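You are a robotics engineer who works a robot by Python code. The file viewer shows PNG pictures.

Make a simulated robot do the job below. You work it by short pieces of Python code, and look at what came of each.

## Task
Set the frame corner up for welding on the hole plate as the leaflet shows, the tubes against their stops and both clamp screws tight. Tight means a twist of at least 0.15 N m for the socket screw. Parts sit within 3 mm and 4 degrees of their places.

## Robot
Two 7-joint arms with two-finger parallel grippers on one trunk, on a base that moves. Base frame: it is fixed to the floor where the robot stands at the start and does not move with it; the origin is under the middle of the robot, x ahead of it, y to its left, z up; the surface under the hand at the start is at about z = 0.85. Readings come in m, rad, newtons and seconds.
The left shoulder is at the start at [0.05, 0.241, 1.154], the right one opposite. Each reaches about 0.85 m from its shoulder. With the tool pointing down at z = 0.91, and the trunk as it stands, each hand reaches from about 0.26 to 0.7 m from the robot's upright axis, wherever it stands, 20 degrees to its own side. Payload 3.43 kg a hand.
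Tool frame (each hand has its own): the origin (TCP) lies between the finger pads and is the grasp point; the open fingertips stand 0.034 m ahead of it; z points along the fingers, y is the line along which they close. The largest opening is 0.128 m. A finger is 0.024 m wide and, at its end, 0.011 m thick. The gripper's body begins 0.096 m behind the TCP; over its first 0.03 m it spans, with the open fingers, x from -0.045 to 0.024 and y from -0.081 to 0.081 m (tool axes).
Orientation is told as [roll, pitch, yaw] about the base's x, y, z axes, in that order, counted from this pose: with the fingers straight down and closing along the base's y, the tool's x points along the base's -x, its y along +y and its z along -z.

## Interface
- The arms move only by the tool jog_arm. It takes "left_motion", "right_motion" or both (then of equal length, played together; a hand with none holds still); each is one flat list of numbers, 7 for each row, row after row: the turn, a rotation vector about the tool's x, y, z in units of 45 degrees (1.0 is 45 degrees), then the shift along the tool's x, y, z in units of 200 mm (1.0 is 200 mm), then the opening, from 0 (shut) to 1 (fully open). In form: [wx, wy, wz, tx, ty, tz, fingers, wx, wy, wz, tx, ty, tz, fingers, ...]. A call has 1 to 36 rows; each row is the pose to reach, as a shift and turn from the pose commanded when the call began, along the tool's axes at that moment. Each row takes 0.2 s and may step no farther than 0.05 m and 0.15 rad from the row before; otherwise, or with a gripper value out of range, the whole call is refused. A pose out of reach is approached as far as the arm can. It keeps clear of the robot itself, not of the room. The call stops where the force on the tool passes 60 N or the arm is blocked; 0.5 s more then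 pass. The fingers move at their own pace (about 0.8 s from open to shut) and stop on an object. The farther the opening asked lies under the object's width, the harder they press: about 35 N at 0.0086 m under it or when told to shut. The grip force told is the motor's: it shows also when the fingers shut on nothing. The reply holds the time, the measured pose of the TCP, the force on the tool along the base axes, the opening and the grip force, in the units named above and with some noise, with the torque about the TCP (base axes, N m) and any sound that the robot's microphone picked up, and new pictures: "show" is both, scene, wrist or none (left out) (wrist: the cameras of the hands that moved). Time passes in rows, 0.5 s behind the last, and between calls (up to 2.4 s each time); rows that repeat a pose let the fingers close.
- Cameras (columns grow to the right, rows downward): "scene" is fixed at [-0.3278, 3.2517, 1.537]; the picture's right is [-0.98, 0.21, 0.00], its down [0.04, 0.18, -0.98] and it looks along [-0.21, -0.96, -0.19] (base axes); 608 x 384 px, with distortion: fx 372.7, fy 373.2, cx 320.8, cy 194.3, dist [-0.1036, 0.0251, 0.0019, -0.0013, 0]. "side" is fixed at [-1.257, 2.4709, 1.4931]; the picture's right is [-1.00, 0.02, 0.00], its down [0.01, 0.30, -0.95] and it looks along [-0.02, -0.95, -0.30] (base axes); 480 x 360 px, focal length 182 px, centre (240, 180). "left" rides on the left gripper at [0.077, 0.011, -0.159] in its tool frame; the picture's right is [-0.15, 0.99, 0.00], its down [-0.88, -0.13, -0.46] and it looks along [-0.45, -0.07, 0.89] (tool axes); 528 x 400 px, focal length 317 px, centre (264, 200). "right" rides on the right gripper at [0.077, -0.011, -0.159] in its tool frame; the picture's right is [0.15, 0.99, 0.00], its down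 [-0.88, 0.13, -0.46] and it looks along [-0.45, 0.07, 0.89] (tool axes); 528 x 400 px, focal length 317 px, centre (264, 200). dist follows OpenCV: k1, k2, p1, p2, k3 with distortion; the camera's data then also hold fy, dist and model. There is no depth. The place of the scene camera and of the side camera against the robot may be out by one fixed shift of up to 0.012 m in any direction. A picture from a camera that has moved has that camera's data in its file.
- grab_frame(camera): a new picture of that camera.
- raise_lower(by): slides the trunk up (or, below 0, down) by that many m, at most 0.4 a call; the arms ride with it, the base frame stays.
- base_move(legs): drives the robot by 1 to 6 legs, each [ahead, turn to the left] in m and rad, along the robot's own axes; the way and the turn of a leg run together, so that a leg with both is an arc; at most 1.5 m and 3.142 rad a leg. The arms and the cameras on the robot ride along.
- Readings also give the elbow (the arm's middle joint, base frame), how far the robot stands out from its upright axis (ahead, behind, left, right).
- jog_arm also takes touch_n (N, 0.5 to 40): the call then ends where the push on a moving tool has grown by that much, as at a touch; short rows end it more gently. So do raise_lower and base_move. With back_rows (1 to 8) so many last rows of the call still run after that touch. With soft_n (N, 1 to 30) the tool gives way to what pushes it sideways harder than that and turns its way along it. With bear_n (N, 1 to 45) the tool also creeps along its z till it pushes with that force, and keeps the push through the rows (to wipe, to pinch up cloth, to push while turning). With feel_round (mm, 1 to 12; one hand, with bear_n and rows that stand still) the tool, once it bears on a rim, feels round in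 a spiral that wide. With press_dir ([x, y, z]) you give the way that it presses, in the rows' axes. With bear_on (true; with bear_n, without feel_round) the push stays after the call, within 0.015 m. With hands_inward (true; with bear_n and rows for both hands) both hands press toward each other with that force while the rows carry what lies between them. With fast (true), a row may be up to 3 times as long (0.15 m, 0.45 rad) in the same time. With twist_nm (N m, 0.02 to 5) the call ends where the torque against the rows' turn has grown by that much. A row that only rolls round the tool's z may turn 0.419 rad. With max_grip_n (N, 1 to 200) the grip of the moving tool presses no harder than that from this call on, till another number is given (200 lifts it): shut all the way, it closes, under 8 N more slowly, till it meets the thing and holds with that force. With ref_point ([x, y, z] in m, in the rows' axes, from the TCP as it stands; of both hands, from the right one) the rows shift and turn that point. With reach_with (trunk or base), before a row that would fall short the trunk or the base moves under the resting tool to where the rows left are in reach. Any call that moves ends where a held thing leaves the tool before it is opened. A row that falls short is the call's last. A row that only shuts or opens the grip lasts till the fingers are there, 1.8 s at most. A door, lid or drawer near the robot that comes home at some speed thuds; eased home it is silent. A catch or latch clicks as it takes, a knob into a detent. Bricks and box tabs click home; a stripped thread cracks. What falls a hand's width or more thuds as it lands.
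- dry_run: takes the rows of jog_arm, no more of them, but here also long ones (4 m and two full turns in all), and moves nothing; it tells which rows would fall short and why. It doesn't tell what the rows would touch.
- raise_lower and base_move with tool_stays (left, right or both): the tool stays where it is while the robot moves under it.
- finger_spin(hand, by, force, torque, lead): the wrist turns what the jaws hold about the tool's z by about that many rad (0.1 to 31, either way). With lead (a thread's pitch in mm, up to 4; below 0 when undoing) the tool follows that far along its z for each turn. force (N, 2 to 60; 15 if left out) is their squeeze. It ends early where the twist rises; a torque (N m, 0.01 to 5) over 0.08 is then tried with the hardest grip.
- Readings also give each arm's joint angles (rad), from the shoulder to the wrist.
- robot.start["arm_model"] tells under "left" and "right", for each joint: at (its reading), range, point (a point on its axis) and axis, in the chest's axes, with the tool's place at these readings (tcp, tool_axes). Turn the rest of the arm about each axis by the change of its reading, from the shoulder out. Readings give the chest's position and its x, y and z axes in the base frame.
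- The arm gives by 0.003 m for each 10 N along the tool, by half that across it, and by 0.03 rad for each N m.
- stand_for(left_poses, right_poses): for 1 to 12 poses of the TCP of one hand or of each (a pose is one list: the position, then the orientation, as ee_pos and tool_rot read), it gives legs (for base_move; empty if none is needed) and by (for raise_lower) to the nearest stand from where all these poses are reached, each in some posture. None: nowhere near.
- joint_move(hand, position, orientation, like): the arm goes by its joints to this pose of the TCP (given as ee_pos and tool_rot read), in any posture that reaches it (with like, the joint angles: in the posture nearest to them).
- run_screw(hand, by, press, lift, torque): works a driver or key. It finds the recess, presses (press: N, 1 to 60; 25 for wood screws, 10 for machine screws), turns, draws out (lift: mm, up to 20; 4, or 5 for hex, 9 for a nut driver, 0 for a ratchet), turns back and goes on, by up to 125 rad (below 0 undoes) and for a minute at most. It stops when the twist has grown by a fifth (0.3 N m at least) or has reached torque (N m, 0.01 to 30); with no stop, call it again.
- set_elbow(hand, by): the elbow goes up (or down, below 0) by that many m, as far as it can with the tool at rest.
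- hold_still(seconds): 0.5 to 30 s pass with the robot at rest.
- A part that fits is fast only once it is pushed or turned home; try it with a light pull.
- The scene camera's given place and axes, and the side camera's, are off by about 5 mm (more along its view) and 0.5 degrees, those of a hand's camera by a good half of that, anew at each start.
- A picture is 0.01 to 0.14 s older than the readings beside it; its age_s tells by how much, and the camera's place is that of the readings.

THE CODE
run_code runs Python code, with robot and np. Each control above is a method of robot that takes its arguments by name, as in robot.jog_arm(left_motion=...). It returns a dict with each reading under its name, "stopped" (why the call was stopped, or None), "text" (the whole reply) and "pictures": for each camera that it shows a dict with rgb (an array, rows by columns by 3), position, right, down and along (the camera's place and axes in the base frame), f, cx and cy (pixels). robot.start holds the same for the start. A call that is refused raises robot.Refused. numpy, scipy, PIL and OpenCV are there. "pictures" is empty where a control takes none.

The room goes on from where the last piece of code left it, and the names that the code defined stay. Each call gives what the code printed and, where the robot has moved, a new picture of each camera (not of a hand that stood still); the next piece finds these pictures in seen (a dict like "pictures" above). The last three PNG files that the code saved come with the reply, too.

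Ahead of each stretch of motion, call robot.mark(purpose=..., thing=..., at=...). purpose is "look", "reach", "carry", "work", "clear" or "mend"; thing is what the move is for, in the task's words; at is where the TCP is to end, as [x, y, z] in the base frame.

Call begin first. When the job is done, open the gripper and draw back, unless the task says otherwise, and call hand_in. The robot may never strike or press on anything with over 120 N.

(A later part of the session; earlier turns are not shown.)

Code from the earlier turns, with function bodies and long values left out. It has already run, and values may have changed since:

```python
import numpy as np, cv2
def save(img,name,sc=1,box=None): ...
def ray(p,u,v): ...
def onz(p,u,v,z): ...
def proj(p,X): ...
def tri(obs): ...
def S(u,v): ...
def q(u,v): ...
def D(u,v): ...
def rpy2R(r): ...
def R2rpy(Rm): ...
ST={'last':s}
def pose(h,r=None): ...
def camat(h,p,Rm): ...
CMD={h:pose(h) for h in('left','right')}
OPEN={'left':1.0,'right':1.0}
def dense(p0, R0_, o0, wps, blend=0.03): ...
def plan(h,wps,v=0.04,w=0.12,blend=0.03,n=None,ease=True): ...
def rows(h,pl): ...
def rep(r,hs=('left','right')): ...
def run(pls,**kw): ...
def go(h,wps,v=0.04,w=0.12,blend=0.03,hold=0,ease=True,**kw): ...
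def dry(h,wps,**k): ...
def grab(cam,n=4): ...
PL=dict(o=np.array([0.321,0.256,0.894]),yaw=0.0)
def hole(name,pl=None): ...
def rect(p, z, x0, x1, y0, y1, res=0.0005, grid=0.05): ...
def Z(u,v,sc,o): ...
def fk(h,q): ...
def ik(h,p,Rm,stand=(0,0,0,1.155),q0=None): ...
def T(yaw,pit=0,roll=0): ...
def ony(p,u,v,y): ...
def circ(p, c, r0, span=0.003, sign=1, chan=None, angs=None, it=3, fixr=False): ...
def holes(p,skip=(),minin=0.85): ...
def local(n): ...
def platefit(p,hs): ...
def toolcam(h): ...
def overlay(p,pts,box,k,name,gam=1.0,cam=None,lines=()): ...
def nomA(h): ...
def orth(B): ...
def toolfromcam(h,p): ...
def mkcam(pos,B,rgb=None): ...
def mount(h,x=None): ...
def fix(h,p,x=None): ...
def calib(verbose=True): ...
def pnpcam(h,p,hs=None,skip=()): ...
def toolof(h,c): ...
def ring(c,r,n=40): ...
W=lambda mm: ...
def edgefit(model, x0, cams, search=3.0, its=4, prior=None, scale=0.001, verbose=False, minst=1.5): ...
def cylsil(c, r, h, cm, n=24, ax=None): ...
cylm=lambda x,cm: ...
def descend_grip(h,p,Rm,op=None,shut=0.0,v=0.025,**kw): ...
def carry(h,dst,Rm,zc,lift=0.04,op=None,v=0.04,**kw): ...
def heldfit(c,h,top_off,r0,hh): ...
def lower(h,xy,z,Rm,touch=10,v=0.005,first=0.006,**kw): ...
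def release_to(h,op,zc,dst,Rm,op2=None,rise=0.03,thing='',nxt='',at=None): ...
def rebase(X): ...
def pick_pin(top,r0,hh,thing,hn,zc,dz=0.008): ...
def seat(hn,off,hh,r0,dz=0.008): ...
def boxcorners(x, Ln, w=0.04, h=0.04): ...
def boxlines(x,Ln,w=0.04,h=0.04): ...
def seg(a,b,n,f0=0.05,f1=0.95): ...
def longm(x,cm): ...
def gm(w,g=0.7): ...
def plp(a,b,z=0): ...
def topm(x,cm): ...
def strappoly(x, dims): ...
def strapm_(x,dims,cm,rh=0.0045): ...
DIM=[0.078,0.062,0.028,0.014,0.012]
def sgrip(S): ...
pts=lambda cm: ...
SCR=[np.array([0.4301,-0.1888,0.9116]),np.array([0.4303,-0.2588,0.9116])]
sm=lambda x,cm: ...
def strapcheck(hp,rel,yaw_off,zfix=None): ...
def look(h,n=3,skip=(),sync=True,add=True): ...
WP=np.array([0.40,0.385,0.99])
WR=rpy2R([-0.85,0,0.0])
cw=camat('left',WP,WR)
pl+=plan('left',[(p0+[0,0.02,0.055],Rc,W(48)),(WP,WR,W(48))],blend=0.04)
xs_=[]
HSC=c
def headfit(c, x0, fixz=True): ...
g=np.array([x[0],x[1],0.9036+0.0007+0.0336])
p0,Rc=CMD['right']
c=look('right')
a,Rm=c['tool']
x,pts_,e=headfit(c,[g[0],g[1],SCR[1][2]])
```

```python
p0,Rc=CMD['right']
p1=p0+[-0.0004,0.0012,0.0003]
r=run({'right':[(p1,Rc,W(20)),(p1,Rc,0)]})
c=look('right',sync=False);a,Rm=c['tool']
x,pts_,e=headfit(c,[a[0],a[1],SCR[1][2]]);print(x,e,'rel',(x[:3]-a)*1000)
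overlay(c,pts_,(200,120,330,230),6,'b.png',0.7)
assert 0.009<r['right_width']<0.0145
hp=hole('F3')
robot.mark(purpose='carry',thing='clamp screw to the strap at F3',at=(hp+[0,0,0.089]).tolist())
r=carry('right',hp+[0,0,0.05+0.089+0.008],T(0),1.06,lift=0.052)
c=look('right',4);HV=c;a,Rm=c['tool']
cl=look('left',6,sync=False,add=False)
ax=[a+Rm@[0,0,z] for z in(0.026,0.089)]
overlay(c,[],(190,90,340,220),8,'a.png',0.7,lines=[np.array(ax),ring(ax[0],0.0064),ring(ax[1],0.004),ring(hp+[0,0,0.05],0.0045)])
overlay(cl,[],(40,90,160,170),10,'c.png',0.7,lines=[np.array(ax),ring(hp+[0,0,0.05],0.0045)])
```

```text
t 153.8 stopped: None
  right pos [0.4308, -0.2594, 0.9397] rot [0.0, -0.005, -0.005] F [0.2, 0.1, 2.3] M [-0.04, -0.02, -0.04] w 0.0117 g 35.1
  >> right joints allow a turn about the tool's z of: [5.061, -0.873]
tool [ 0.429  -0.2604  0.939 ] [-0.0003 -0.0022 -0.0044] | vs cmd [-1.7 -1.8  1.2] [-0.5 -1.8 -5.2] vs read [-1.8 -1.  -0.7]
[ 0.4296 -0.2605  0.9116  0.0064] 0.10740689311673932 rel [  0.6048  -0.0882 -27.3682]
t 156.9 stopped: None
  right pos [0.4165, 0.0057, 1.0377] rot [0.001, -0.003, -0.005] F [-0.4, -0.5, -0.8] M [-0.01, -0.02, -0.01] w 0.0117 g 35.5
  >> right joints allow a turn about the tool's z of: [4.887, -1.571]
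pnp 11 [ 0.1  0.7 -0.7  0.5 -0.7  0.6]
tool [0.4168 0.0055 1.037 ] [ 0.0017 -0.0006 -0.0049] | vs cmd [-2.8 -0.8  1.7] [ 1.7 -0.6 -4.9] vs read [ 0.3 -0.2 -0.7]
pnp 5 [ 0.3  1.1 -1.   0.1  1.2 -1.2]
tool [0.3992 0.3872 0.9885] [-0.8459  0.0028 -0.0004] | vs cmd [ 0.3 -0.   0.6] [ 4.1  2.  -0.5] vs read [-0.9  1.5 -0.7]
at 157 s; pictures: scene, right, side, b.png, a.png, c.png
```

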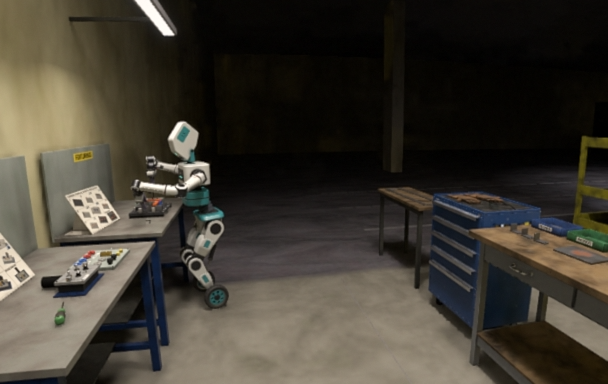

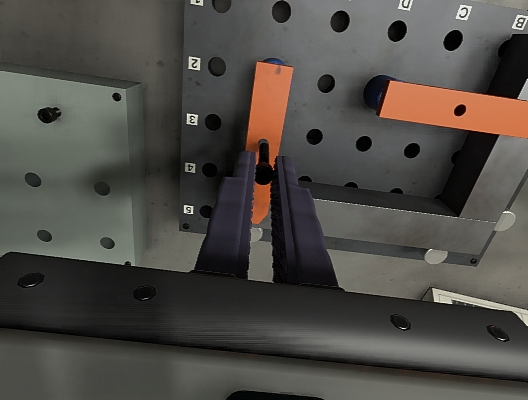

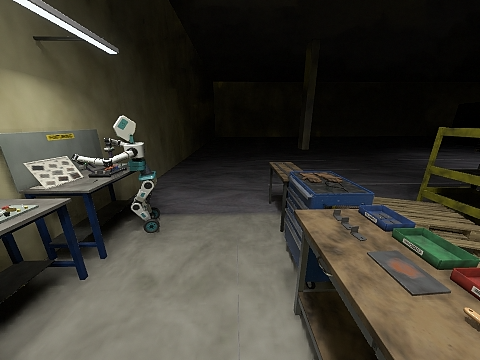

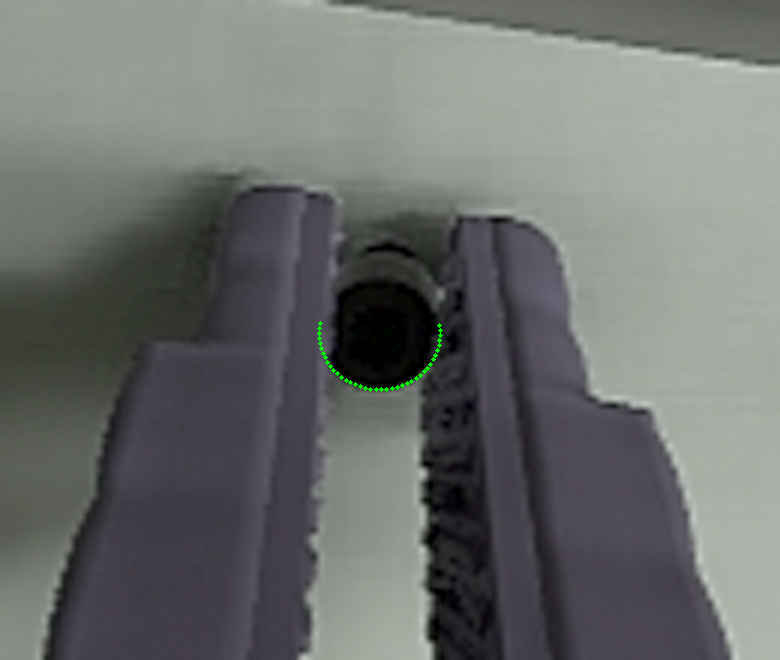

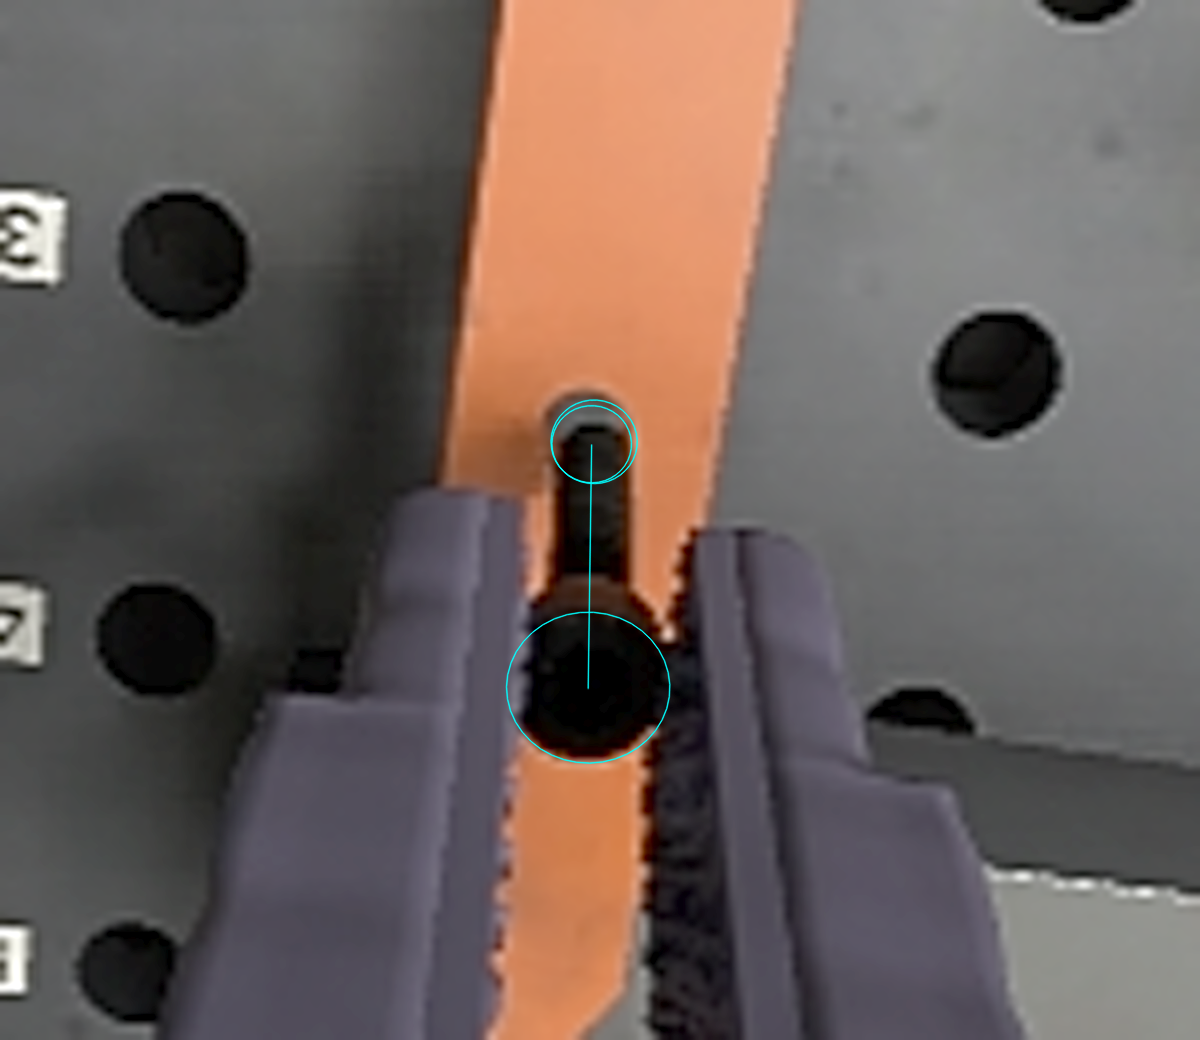

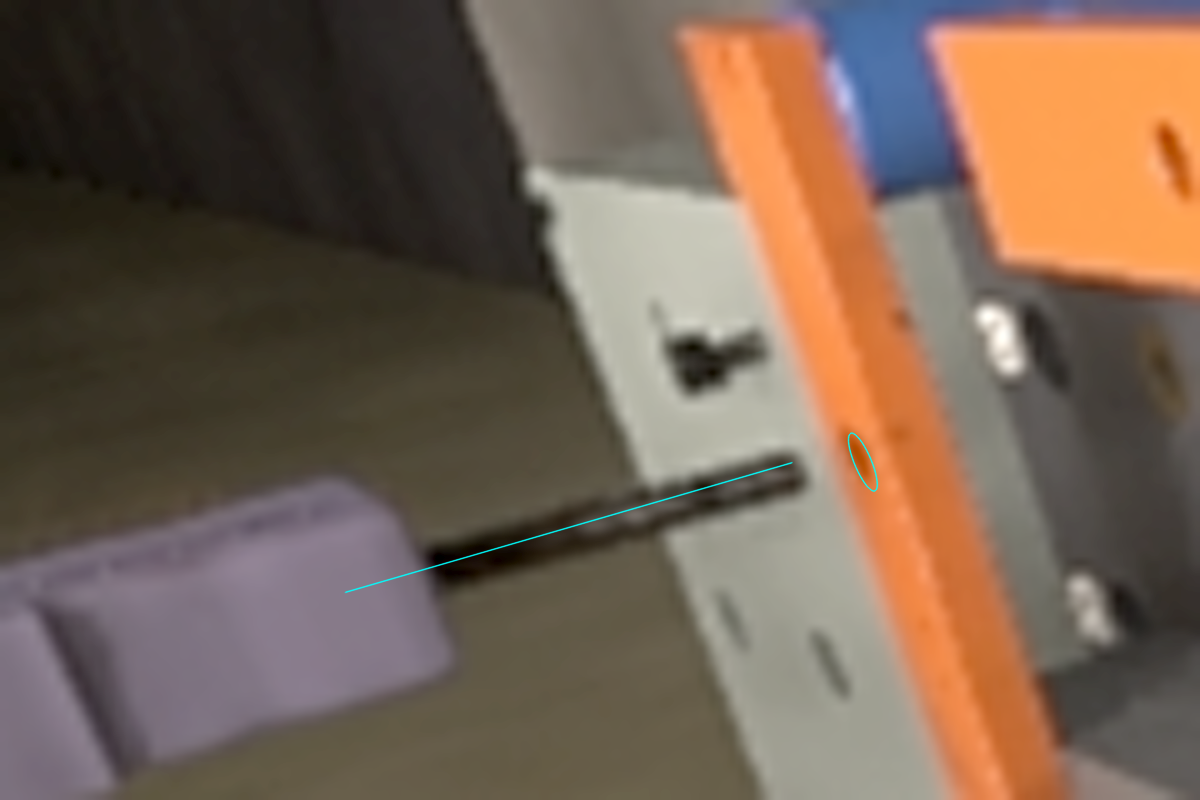

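```python
def shank(x,cm,Lh=0.063,r_=0.0039,f0=0.35,f1=0.95,cap=False,head=False):
    # x: head top centre xyz, tip x,y
    Hh=np.array(x[:3]);d=np.array([x[3]-x[0],x[4]-x[1],0]);d[2]=-np.sqrt(Lh**2-d[0]**2-d[1]**2);u=d/Lh
    X=[];Tn=[]
    for t in np.linspace(f0,f1,16):
        p_=Hh+d*t;n_=np.cross(u,p_-cm['position']);n_/=np.linalg.norm(n_)
        for sg in(-1,1): X.append(p_+sg*r_*n_);Tn.append(u)
    e1=np.cross(np.cross(u,Hh-cm['position']),u);e1/=np.linalg.norm(e1);e2=np.cross(u,e1)
    if cap:
        for a_ in np.linspace(-1.1,1.1,12): X.append(Hh+d*0.988+r_*(-np.cos(a_)*e1+np.sin(a_)*e2));Tn.append(np.sin(a_)*e1+np.cos(a_)*e2)
    if head:
        for a_ in np.linspace(-0.9,0.9,14): X.append(Hh+u*0.0004+0.0064*(np.cos(a_)*e1+np.sin(a_)*e2));Tn.append(-np.sin(a_)*e1+np.cos(a_)*e2)
    return np.array(X),np.array(Tn)
def screwfit(c,cl,zrel=0.0268,guess=0.002):
    a,Rm=c['tool'];h0=a+Rm@[0,0,zrel];t0=a+Rm@[-guess,0,zrel+0.063]
    def m(y,cm):
        x=np.array([y[0],y[1],h0[2],y[2],y[3]])
        if cm is c: return shank(x,cm,f0=0.6,f1=0.92,cap=True,head=True)
        return shank(x+[y[4],0,0,y[4],0],cm,f0=0.3,f1=0.92)
    y,e,n=edgefit(m,[h0[0],h0[1],t0[0],t0[1],0.0],[c,cl],prior=[0.003]*4+[0.002],search=2.5,its=5)
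    print('head',y[:2],'tip',y[2:4],'left bias',y[4],'e',round(e,2),'head rel',((y[:2]-h0[:2])*1000).round(2),'lean',((y[2:4]-y[:2])/0.063).round(4))
    return y,h0[2],m
y,hz,m=screwfit(HV,cl)
overlay(HV,m(y,HV)[0],(220,120,310,200),10,'a.png',0.6);overlay(cl,m(y,cl)[0],(70,120,140,160),14,'b.png',0.7)
def strapfit(c,hn,ang,keep=None):
    x,e,n=edgefit(lambda y,cm:tuple(v if keep is None else v[keep] for v in strapm_([y[0],y[1],hole(hn)[2]+0.05,y[2]],DIM,cm,0.0043)),[*hole(hn)[:2],ang],[c],prior=[0.003,0.003,0.05],search=2.5,its=5)
    print('strap',hn,'off',((x[:2]-hole(hn)[:2])*1000).round(2),'ang',round(x[2]-ang-PL['yaw'],4),round(e,2));return x
keepF=list(range(0,9))+list(range(55,74))
xF=strapfit(HV,'F3',0,keepF);xC=strapfit(HV,'C2',np.pi/2)
```

```text
head [0.417  0.0053] tip [0.4185 0.0062] left bias 0.00028026186282727113 e 0.19 head rel [ 0.22 -0.22] lean [0.0236 0.0137]
strap F3 off [-0.62 -1.24] ang -0.0061 0.11
strap C2 off [-0.47 -0.43] ang 0.0076 0.13
at 157 s; pictures: a.png, b.png
```

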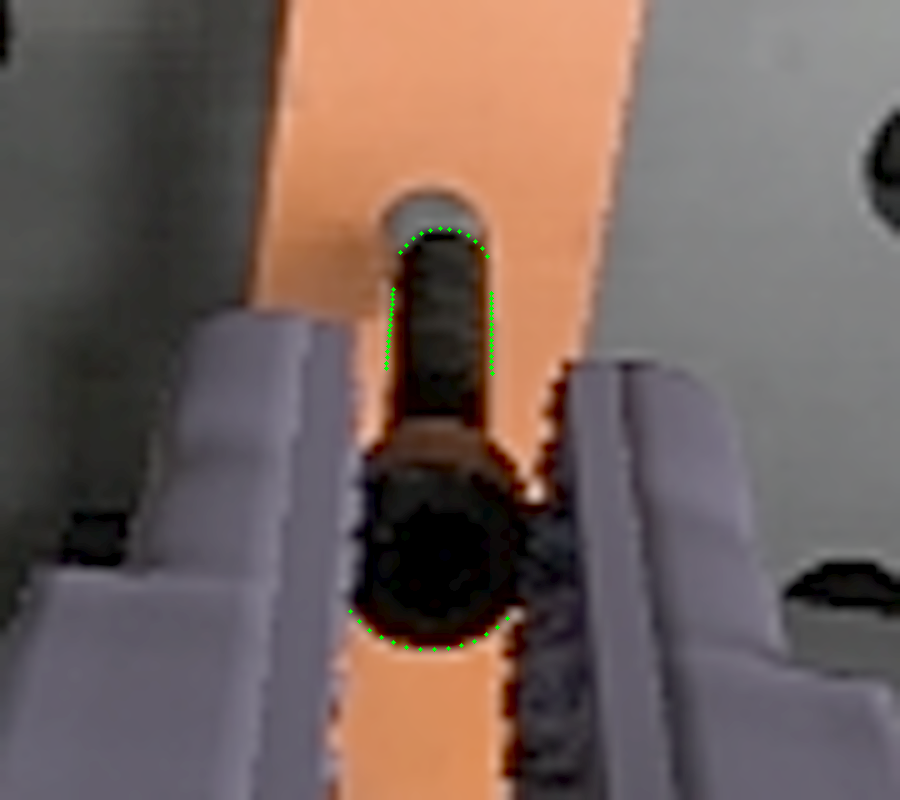

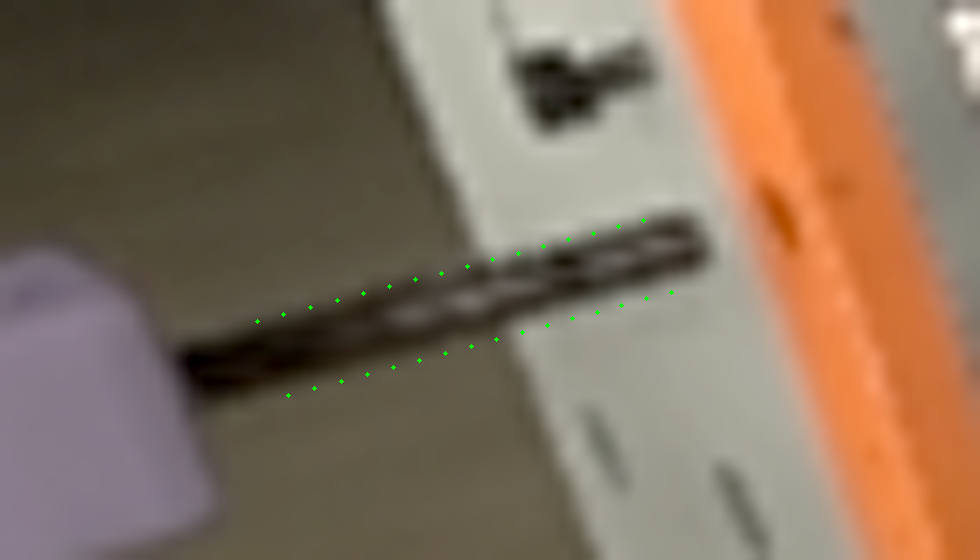

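```python
def screwfit(c,cl,zrel=0.0268,guess=0.002,L0=0.063,pL=0.003):
    a,Rm=c['tool'];h0=a+Rm@[0,0,zrel];t0=a+Rm@[-guess,0,zrel+0.063]
    def m(y,cm):
        x=np.array([y[0],y[1],h0[2],y[2],y[3]])
        if cm is c: return shank(x,cm,y[6],y[5],f0=0.6,f1=0.92,cap=True,head=True)
        return shank(x+[y[4],0,0,y[4],0],cm,y[6],y[5],f0=0.3,f1=0.92,cap=True)
    y,e,n=edgefit(m,[h0[0],h0[1],t0[0],t0[1],0.0,0.0033,L0],[c,cl],prior=[0.003]*4+[0.002,0.001,pL],search=2.0,its=5)
    print('head',y[:2],'tip',y[2:4],'left bias, r, L',y[4:],'e',round(e,2),'head rel',((y[:2]-h0[:2])*1000).round(2),'lean',((y[2:4]-y[:2])/0.063).round(4))
    return y,h0[2],m
y,hz,m=screwfit(HV,cl)
overlay(HV,m(y,HV)[0],(220,120,310,200),10,'a.png',0.6);overlay(cl,m(y,cl)[0],(70,120,140,160),14,'b.png',0.7)
```

```text
head [0.417  0.0053] tip [0.4181 0.0062] left bias, r, L [-0.      0.0036  0.0628] e 0.1 head rel [ 0.22 -0.21] lean [0.0167 0.0137]
at 157 s; pictures: a.png, b.png
```

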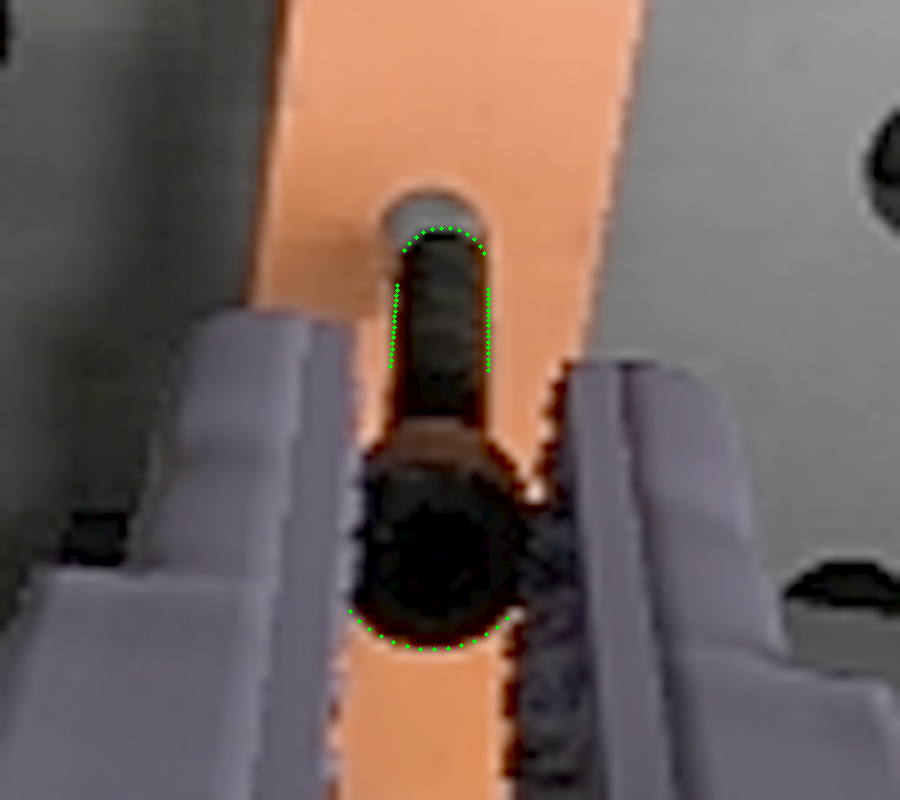

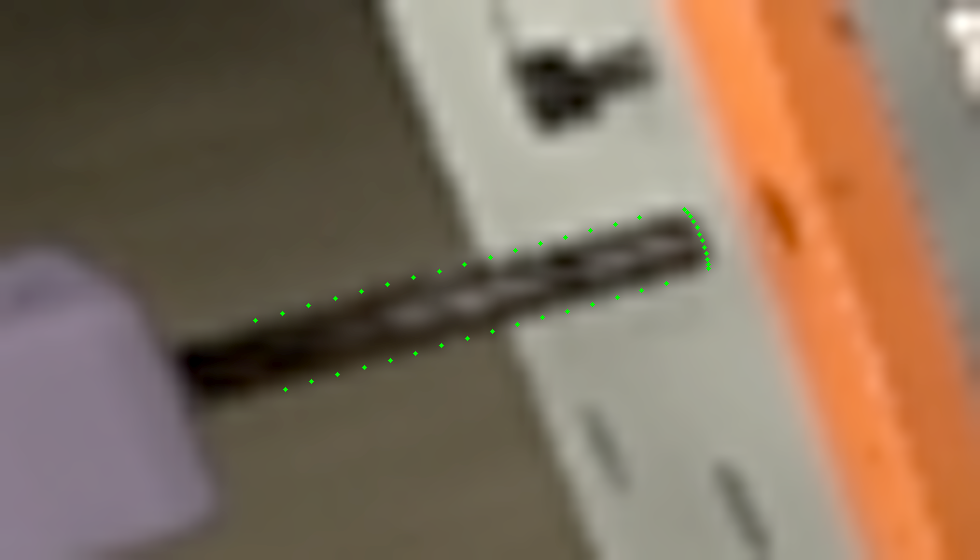

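```python
p0,Rc=CMD['right'];d=xF[:2]-y[2:4]
pl=[(p0+[d[0]*0.6,d[1]*0.6,-0.003],Rc,0),(p0+[d[0]*0.85,d[1]*0.85,-0.0062],Rc,0)]
r=run({'right':pl})
c=look('right',4);cl=look('left',4,sync=False,add=False)
y,hz,m=screwfit(c,cl,guess=0.001,pL=0.0003);print('tip z over strap',hz-0.0628-0.9383,'tip - strap hole',((y[2:4]-xF[:2])*1000).round(2))
overlay(c,m(y,c)[0],(220,120,310,200),8,'a.png',0.6)
```

```text
t 157.8 stopped: None
  right pos [0.4174, 0.0039, 1.0302] rot [0.001, -0.003, -0.005] F [0.9, -0.7, -0.1] M [0.01, -0.01, 0.02] w 0.0117 g 35.0
  >> right joints allow a turn about the tool's z of: [4.887, -1.571]
pnp 11 [ 0.2  0.9 -0.6  0.7 -2.5  1.2]
tool [0.4173 0.0041 1.0296] [ 0.0013 -0.0019 -0.0048] | vs cmd [-0.2 -0.4 -1.2] [ 0.9 -1.7 -3.6] vs read [-0.1  0.2 -0.6]
pnp 5 [ 0.1  1.6 -0.7  0.4  1.3 -1. ]
tool [0.399  0.3877 0.9886] [-0.8456  0.0031 -0.0002] | vs cmd [0.1 0.5 0.7] [ 4.4  2.3 -0.3] vs read [-1.1  2.1 -0.5]
head [0.4176 0.004 ] tip [0.4197 0.0049] left bias, r, L [-0.0003  0.0037  0.0654] e 0.12 head rel [ 0.21 -0.14] lean [0.0334 0.0135]
tip z over strap 0.0017026137626882099 tip - strap hole [ 0.73 -0.17]
at 158 s; pictures: scene, right, side, a.png
```

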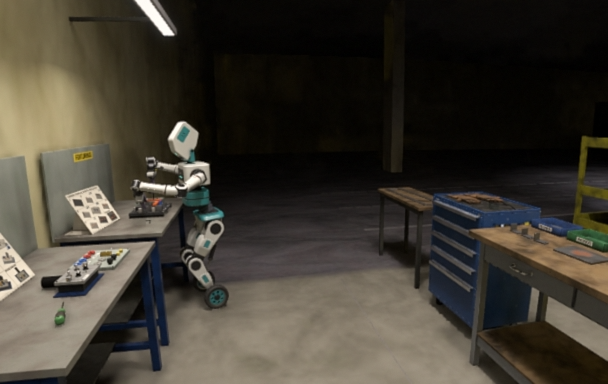

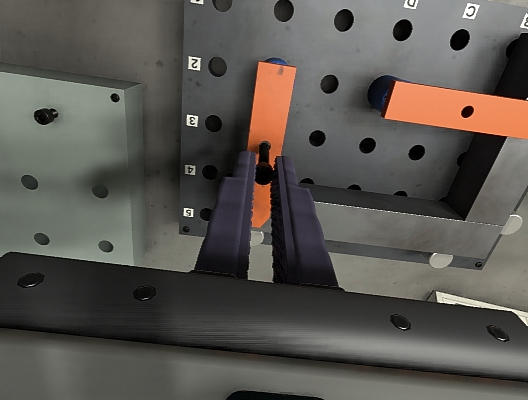

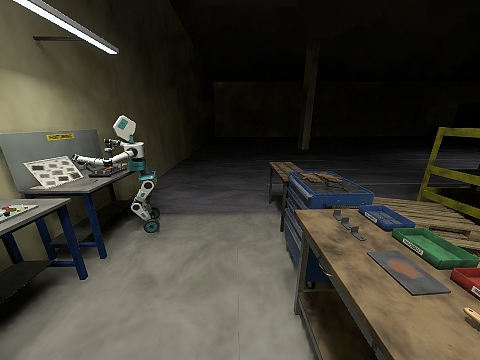

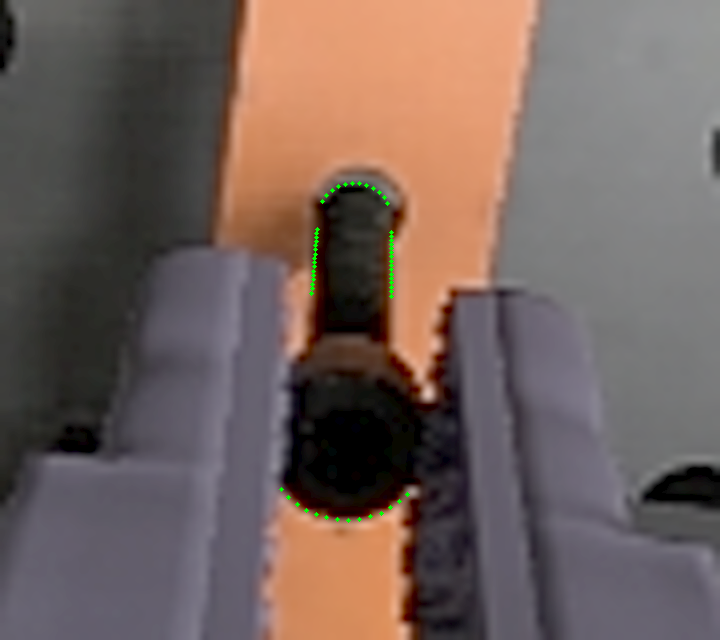

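```python
p0,Rc=CMD['right'];hp=hole('F3')
tip=np.array([0.4187,0.0049]);d1=xF[:2]-tip;d2=hp[:2]-tip
pl=[(p0+[d1[0],d1[1],-z],Rc,0) for z in(0.0025,0.006,0.010)]
for z in np.arange(0.015,0.0585,0.0048):
    f=min(1,(z-0.01)/0.036);dd=d1+(d2-d1)*f
    pl.append((p0+[dd[0],dd[1],-z],Rc,0))
r=run({'right':pl},touch_n=4)
keep=CMD['right']
c=look('right',4);cl=look('left',4,sync=False,add=False)
a,Rm=c['tool'];print('tip z rel plate',a[2]-0.0268-0.0628-hp[2])
overlay(c,[],(190,90,340,220),7,'a.png',0.6,lines=[ring(hp,0.004)]);overlay(cl,[],(90,90,190,170),11,'b.png',0.6,lines=[ring(hp,0.004),np.array([hp,hp+[0,0,0.07]])])
```

```text
t 160.9 stopped: stopped in row 13 (right hand): the force on the tool changed by as much as was asked; the commanded pose now lies on the row's line, as far along as the tool got
  right pos [0.419, 0.007, 0.9793] rot [0.007, -0.002, -0.004] F [0.0, 6.9, -0.5] M [0.07, -0.01, 0.02] w 0.0117 g 35.2
  >> right joints allow a turn about the tool's z of: [4.363, -1.571] | stopped in row 13 (right hand): the force on the tool changed by as much as was asked; the commanded pose now lies on the row's line, as far along as the tool got
pnp 10 [-0.1  0.2 -0.2  1.5 -0.4  0.4]
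tool [0.4189 0.0064 0.9784] [ 0.0063 -0.0021 -0.0038] | vs cmd [-0.1 -0.6 -0.9] [-0.7 -0.1  0.2] vs read [-0.1 -0.6 -0.9]
pnp 4 [ 0.2  1.6 -1.2 -0.1  1.4 -1.1]
tool [0.399  0.3881 0.988 ] [-0.8468  0.0034 -0.0002] | vs cmd [0.2 0.8 0. ] [ 3.2  2.5 -0.3] vs read [-1.1  2.  -0.9]
tip z rel plate 0.0005095806253484492
at 161 s; pictures: scene, right, side, a.png, b.png
```

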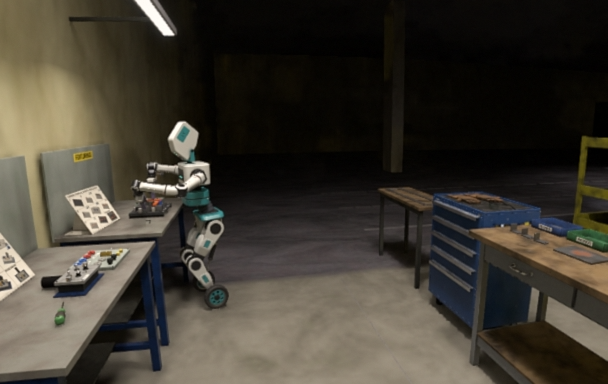

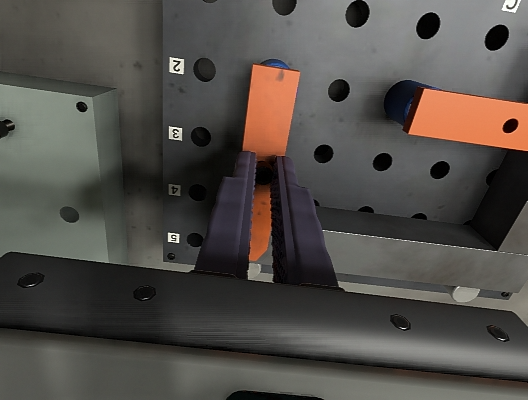

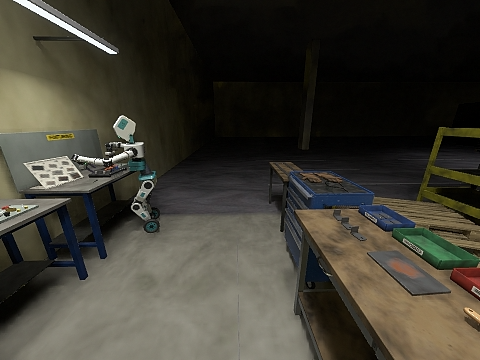

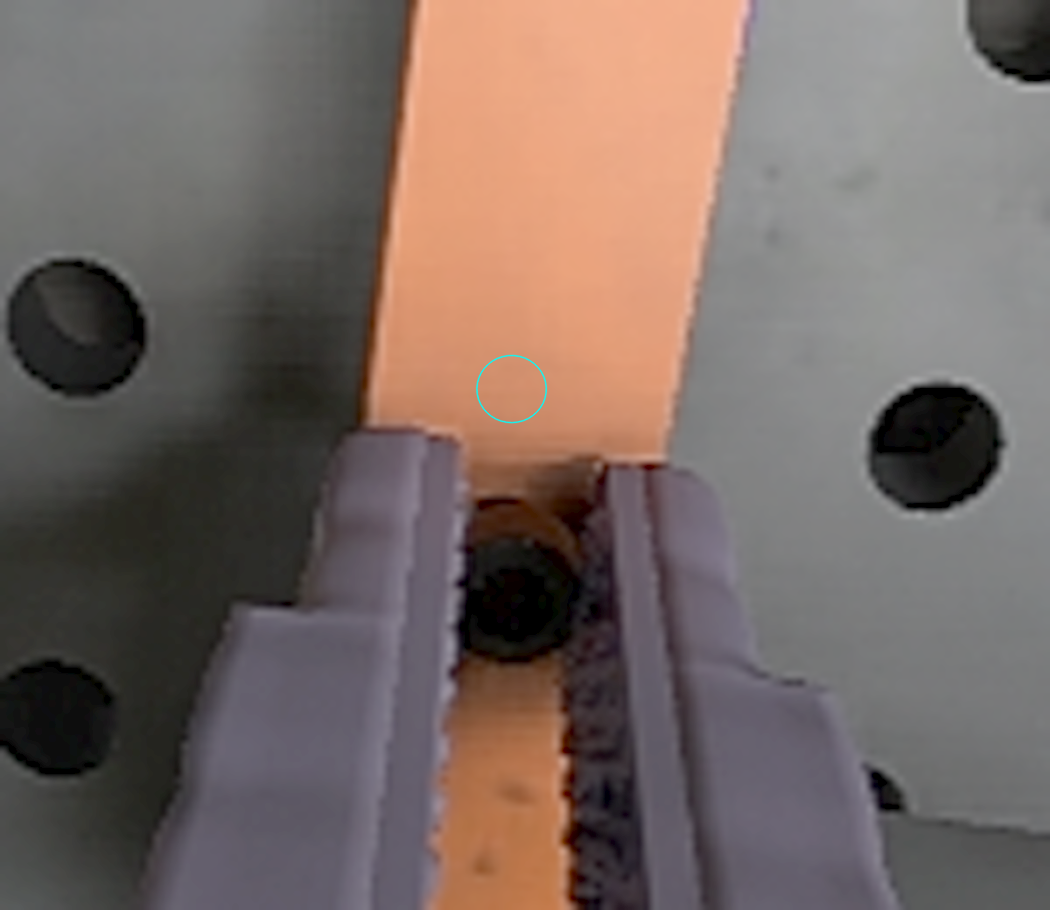

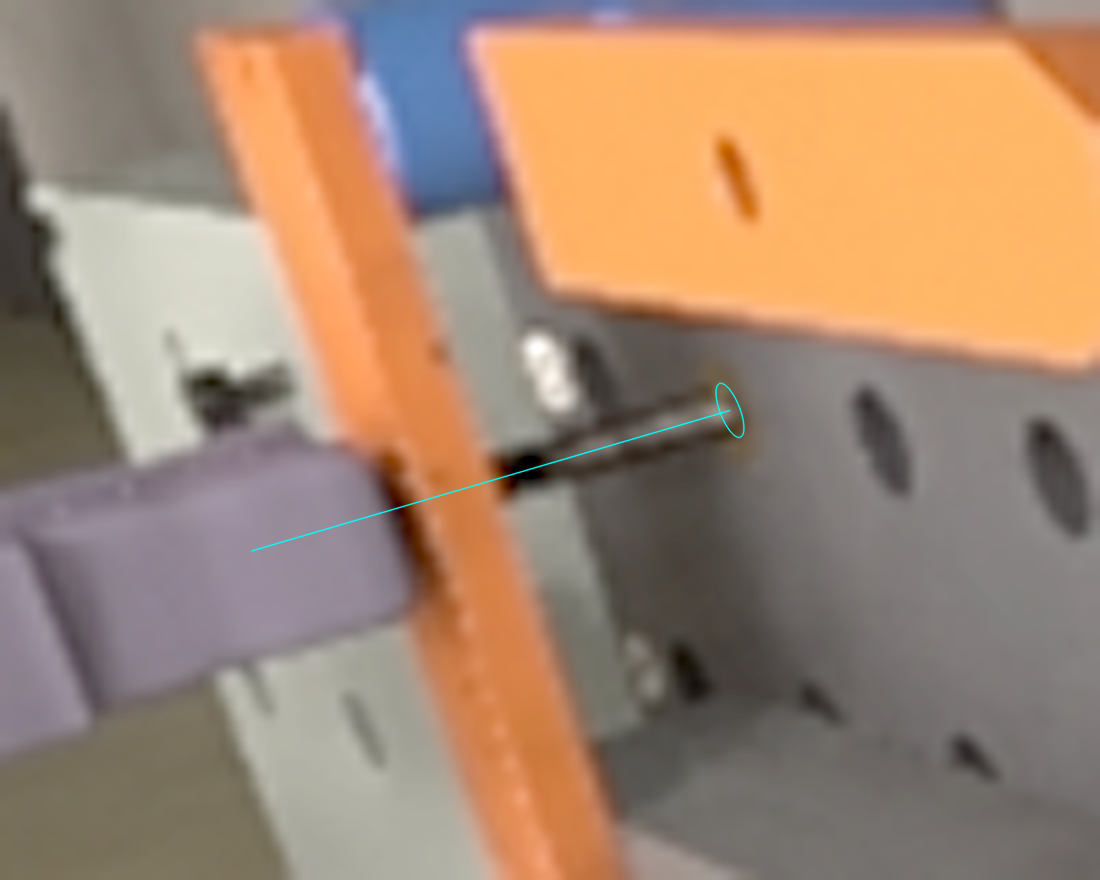

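```python
robot.mark(purpose='work',thing='clamp screw at F3',at=[hp[0],hp[1],0.973])
p0,Rc=CMD['right']
r=run({'right':[(p0+[0.0005,0.001,0],Rc,0)]})
def spin(by,**kw):
    r=robot.finger_spin(hand='right',by=by,**kw);ST['last']=r
    rep(r,('right',));print('  >>',[l for l in r['text'].split('\n') if not any(l.startswith(k) for k in('time_s','left','right_','trunk travel','robot x','stands out','chest '))])
    CMD['right']=pose('right');OPEN['right']=r['right_width']/0.128
    return r
r=spin(17,force=15,lead=1.25)
c=look('right',4);cl=look('left',4,sync=False,add=False)
overlay(c,[],(190,90,340,220),7,'a.png',0.6,lines=[ring(hp+[0,0,0.058],0.0064)]);overlay(cl,[],(90,90,190,170),11,'b.png',0.6,lines=[np.array([hp,hp+[0,0,0.07]])])
```

```text
t 161.2 stopped: None
  right pos [0.4191, 0.0071, 0.9793] rot [0.005, -0.003, -0.005] F [-1.0, 2.7, -1.7] M [0.1, 0.01, 0.01] w 0.0117 g 35.0
  >> right joints allow a turn about the tool's z of: [4.363, -1.571]
t 215.8 stopped: None
  right pos [0.42, 0.0071, 0.979] rot [0.001, 0.002, -1.306] F [-0.1, 0.0, -0.9] M [0.02, 0.01, 0.03] w 0.0199 g 0.0
  >> ['fingers rolled: 17.0', 'strokes: 7']
pnp 6 [ 0.3 -1.2 -0.1 -0.7 -1.   0.7]
tool [0.4196 0.0065 0.9774] [ 0.0008  0.0036 -1.3053] | vs cmd [-0.4 -0.6 -1.6] [1.5 0.7 0.7] vs read [-0.4 -0.6 -1.6]
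pnp 5 [ 0.1  1.5 -1.   0.1  1.4 -0.8]
tool [0.399  0.3876 0.9885] [-0.8458  0.0032  0.    ] | vs cmd [0.2 0.3 0.5] [ 4.2  2.4 -0.1] vs read [-1.1  2.  -0.7]
at 216 s; pictures: scene, right, side, a.png, b.png
```

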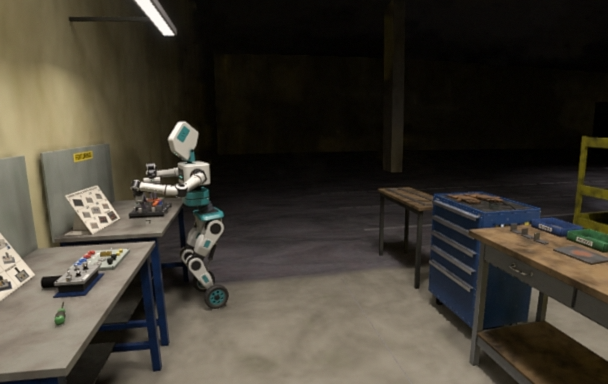

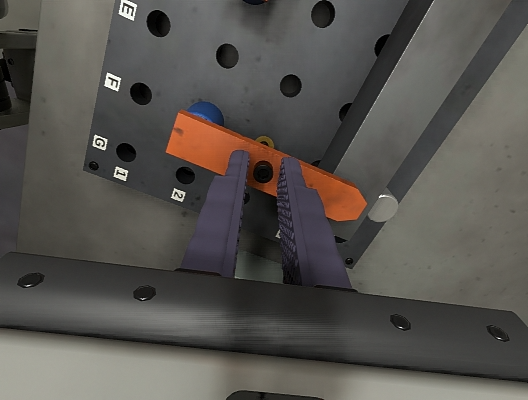

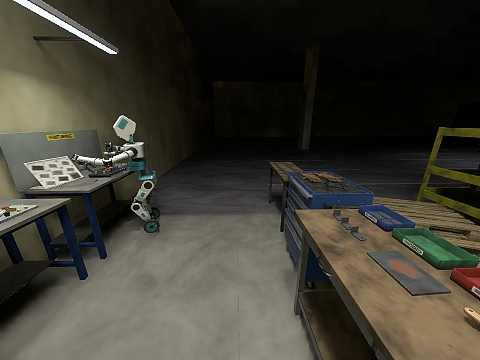

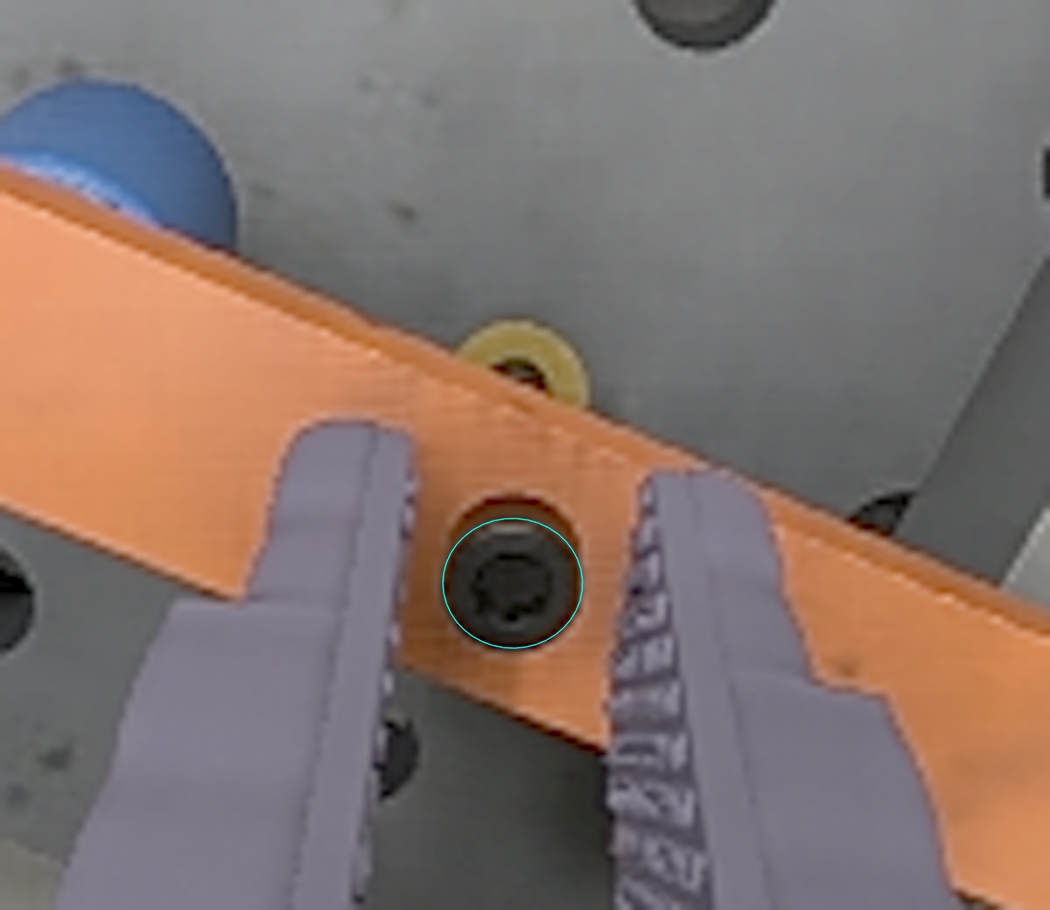

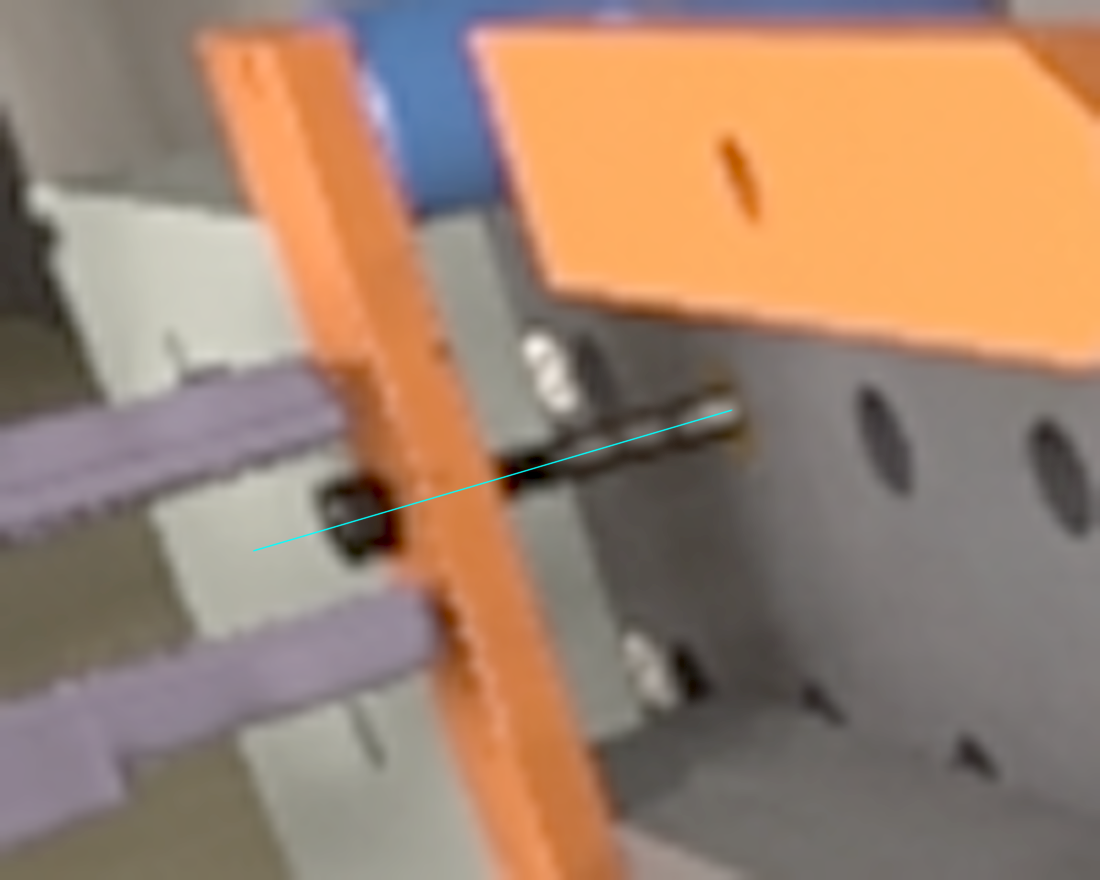

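```python
def headz(c,hp):
    def m(y,cm):
        x=np.array([hp[0],hp[1],y[0]]);d=x[:2]-cm['position'][:2];a0=np.arctan2(d[1],d[0]);A=a0+np.linspace(-1.3,1.3,30)
        return x-[0,0,0.0004]+0.0064*np.stack([np.cos(A),np.sin(A),0*A],1),np.stack([-np.sin(A),np.cos(A),0*A],1)
    y,e,n=edgefit(m,[hp[2]+0.06],[c],search=3)
    x,pts_,e2=headfit(c,[hp[0],hp[1],hp[2]+0.058]);
    print('head top over plate mm',(y[0]-hp[2])*1000,round(e,2),'| if seated, xy off',((x[:2]-hp[:2])*1000).round(2));return y[0]
zh=headz(c,hp)
print(r['text'])
x=strapfit(c,'F3',0)
overlay(cl,[],(105,120,145,150),24,'b.png',0.8,lines=[ring(hp+[0,0,0.058],0.0064),ring(hp+[0,0,0.05],0.0064)])
```

```text
head top over plate mm 59.43502369875664 0.1 | if seated, xy off [ 0.19 -0.6 ]
time_s: 215.8
left_ee_pos: [0.4001, 0.3856, 0.9892]
left_tool_rot: [-0.846, 0.002, 0.002]
left_force: [-0.5, -0.6, -0.1]
left_mean force: [0.03, 0.08, 0.1]
left_moment: [-0.03, 0.0, 0.02]
left_width: 0.0477
left_grasp_force: 0.0
left_joint angles: [1.25, 0.899, -1.047, 1.314, -0.977, 1.721, -3.0]
left_elbow: [0.1038, 0.5353, 1.0911]
right_ee_pos: [0.42, 0.0071, 0.979]
right_tool_rot: [0.001, 0.002, -1.306]
right_force: [-0.1, 0.0, -0.9]
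right_mean force: [0.04, -0.06, 0.03]
right_moment: [0.02, 0.01, 0.03]
right_width: 0.0199
right_grasp_force: 0.0
right_joint angles: [1.428, 0.648, -1.168, 2.121, -1.503, 1.899, -0.019]
right_elbow: [0.4699, -0.2698, 1.1159]
trunk travel left (down, up): [-0.317, 0.084]
robot x, y, heading: [0.0405, 0.0087, 0.353]
stands out: [0.586, 0.28, 0.541, 0.481]
chest position: [0.0378, 0.0066, 1.1455]
chest axes: [[0.9366, 0.3505, 0.0], [-0.3505, 0.9366, 0.0], [0.0, 0.0, 1.0]]
fingers rolled: 17.0
strokes: 7
strap F3 off [-0.58 -1.27] ang -0.004 0.2
at 216 s; pictures: b.png
```

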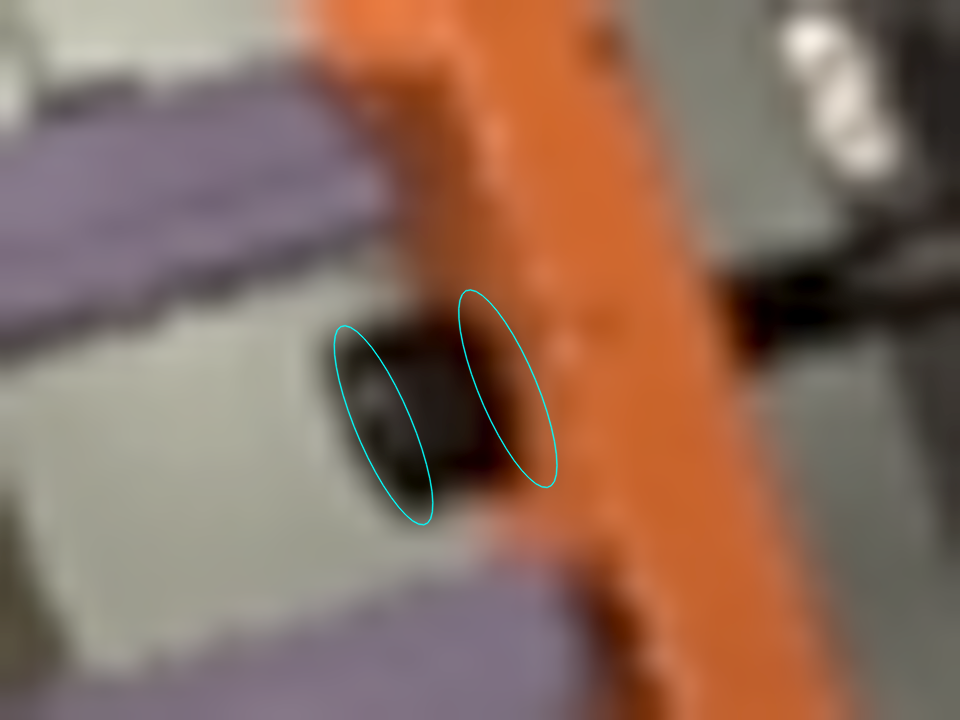

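```python
p0,Rc=CMD['right']
r=run({'right':[(p0+[0,-0.0002,-0.0023],Rc,OPEN['right'])]})
r=spin(18,force=15,lead=1.25,torque=0.35)
c=look('right',4);cl=look('left',4,sync=False,add=False)
zh=headz(c,hp);x=strapfit(c,'F3',0)
overlay(c,[],(130,70,400,260),4,'a.png',0.6,lines=[ring(hp+[0,0,0.058],0.0064)]);overlay(cl,[],(105,120,145,150),20,'b.png',0.8,lines=[ring(hp+[0,0,0.058],0.0064),ring(hp+[0,0,0.05],0.0064)])
```

```text
t 216.5 stopped: None
  right pos [0.419, 0.0052, 0.9769] rot [0.001, 0.002, -1.306] F [0.9, 0.1, 0.2] M [0.01, -0.02, -0.03] w 0.0199 g 0.1
  >> right joints allow a turn about the tool's z of: [2.967, -2.967]
t 282.8 stopped: None
  right pos [0.4196, 0.0062, 0.974] rot [0.006, -0.012, 2.687] F [0.9, 0.2, 0.2] M [-0.03, -0.01, -0.01] w 0.0199 g 0.1
  >> ['fingers rolled: 17.994', 'strokes: 9']
pnp 12 [-1.8  0.6  0.2 -1.7 -0.4 -0.8]
tool [0.4196 0.0064 0.9735] [ 0.0083 -0.0084  2.6879] | vs cmd [-0.   0.2 -0.5] [-3.6 -2.2  1. ] vs read [-0.   0.2 -0.5]
pnp 5 [ 0.1  1.5 -1.   0.2  1.2 -0.8]
tool [0.399  0.3876 0.9885] [-0.8458  0.003  -0.    ] | vs cmd [0.1 0.3 0.5] [ 4.2  2.2 -0.1] vs read [-1.1  2.  -0.7]
head top over plate mm 58.30329259641764 0.1 | if seated, xy off [-0.13  0.03]
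strap F3 off [-0.95 -1.09] ang -0.0066 0.34
at 283 s; pictures: scene, right, side, a.png, b.png
```

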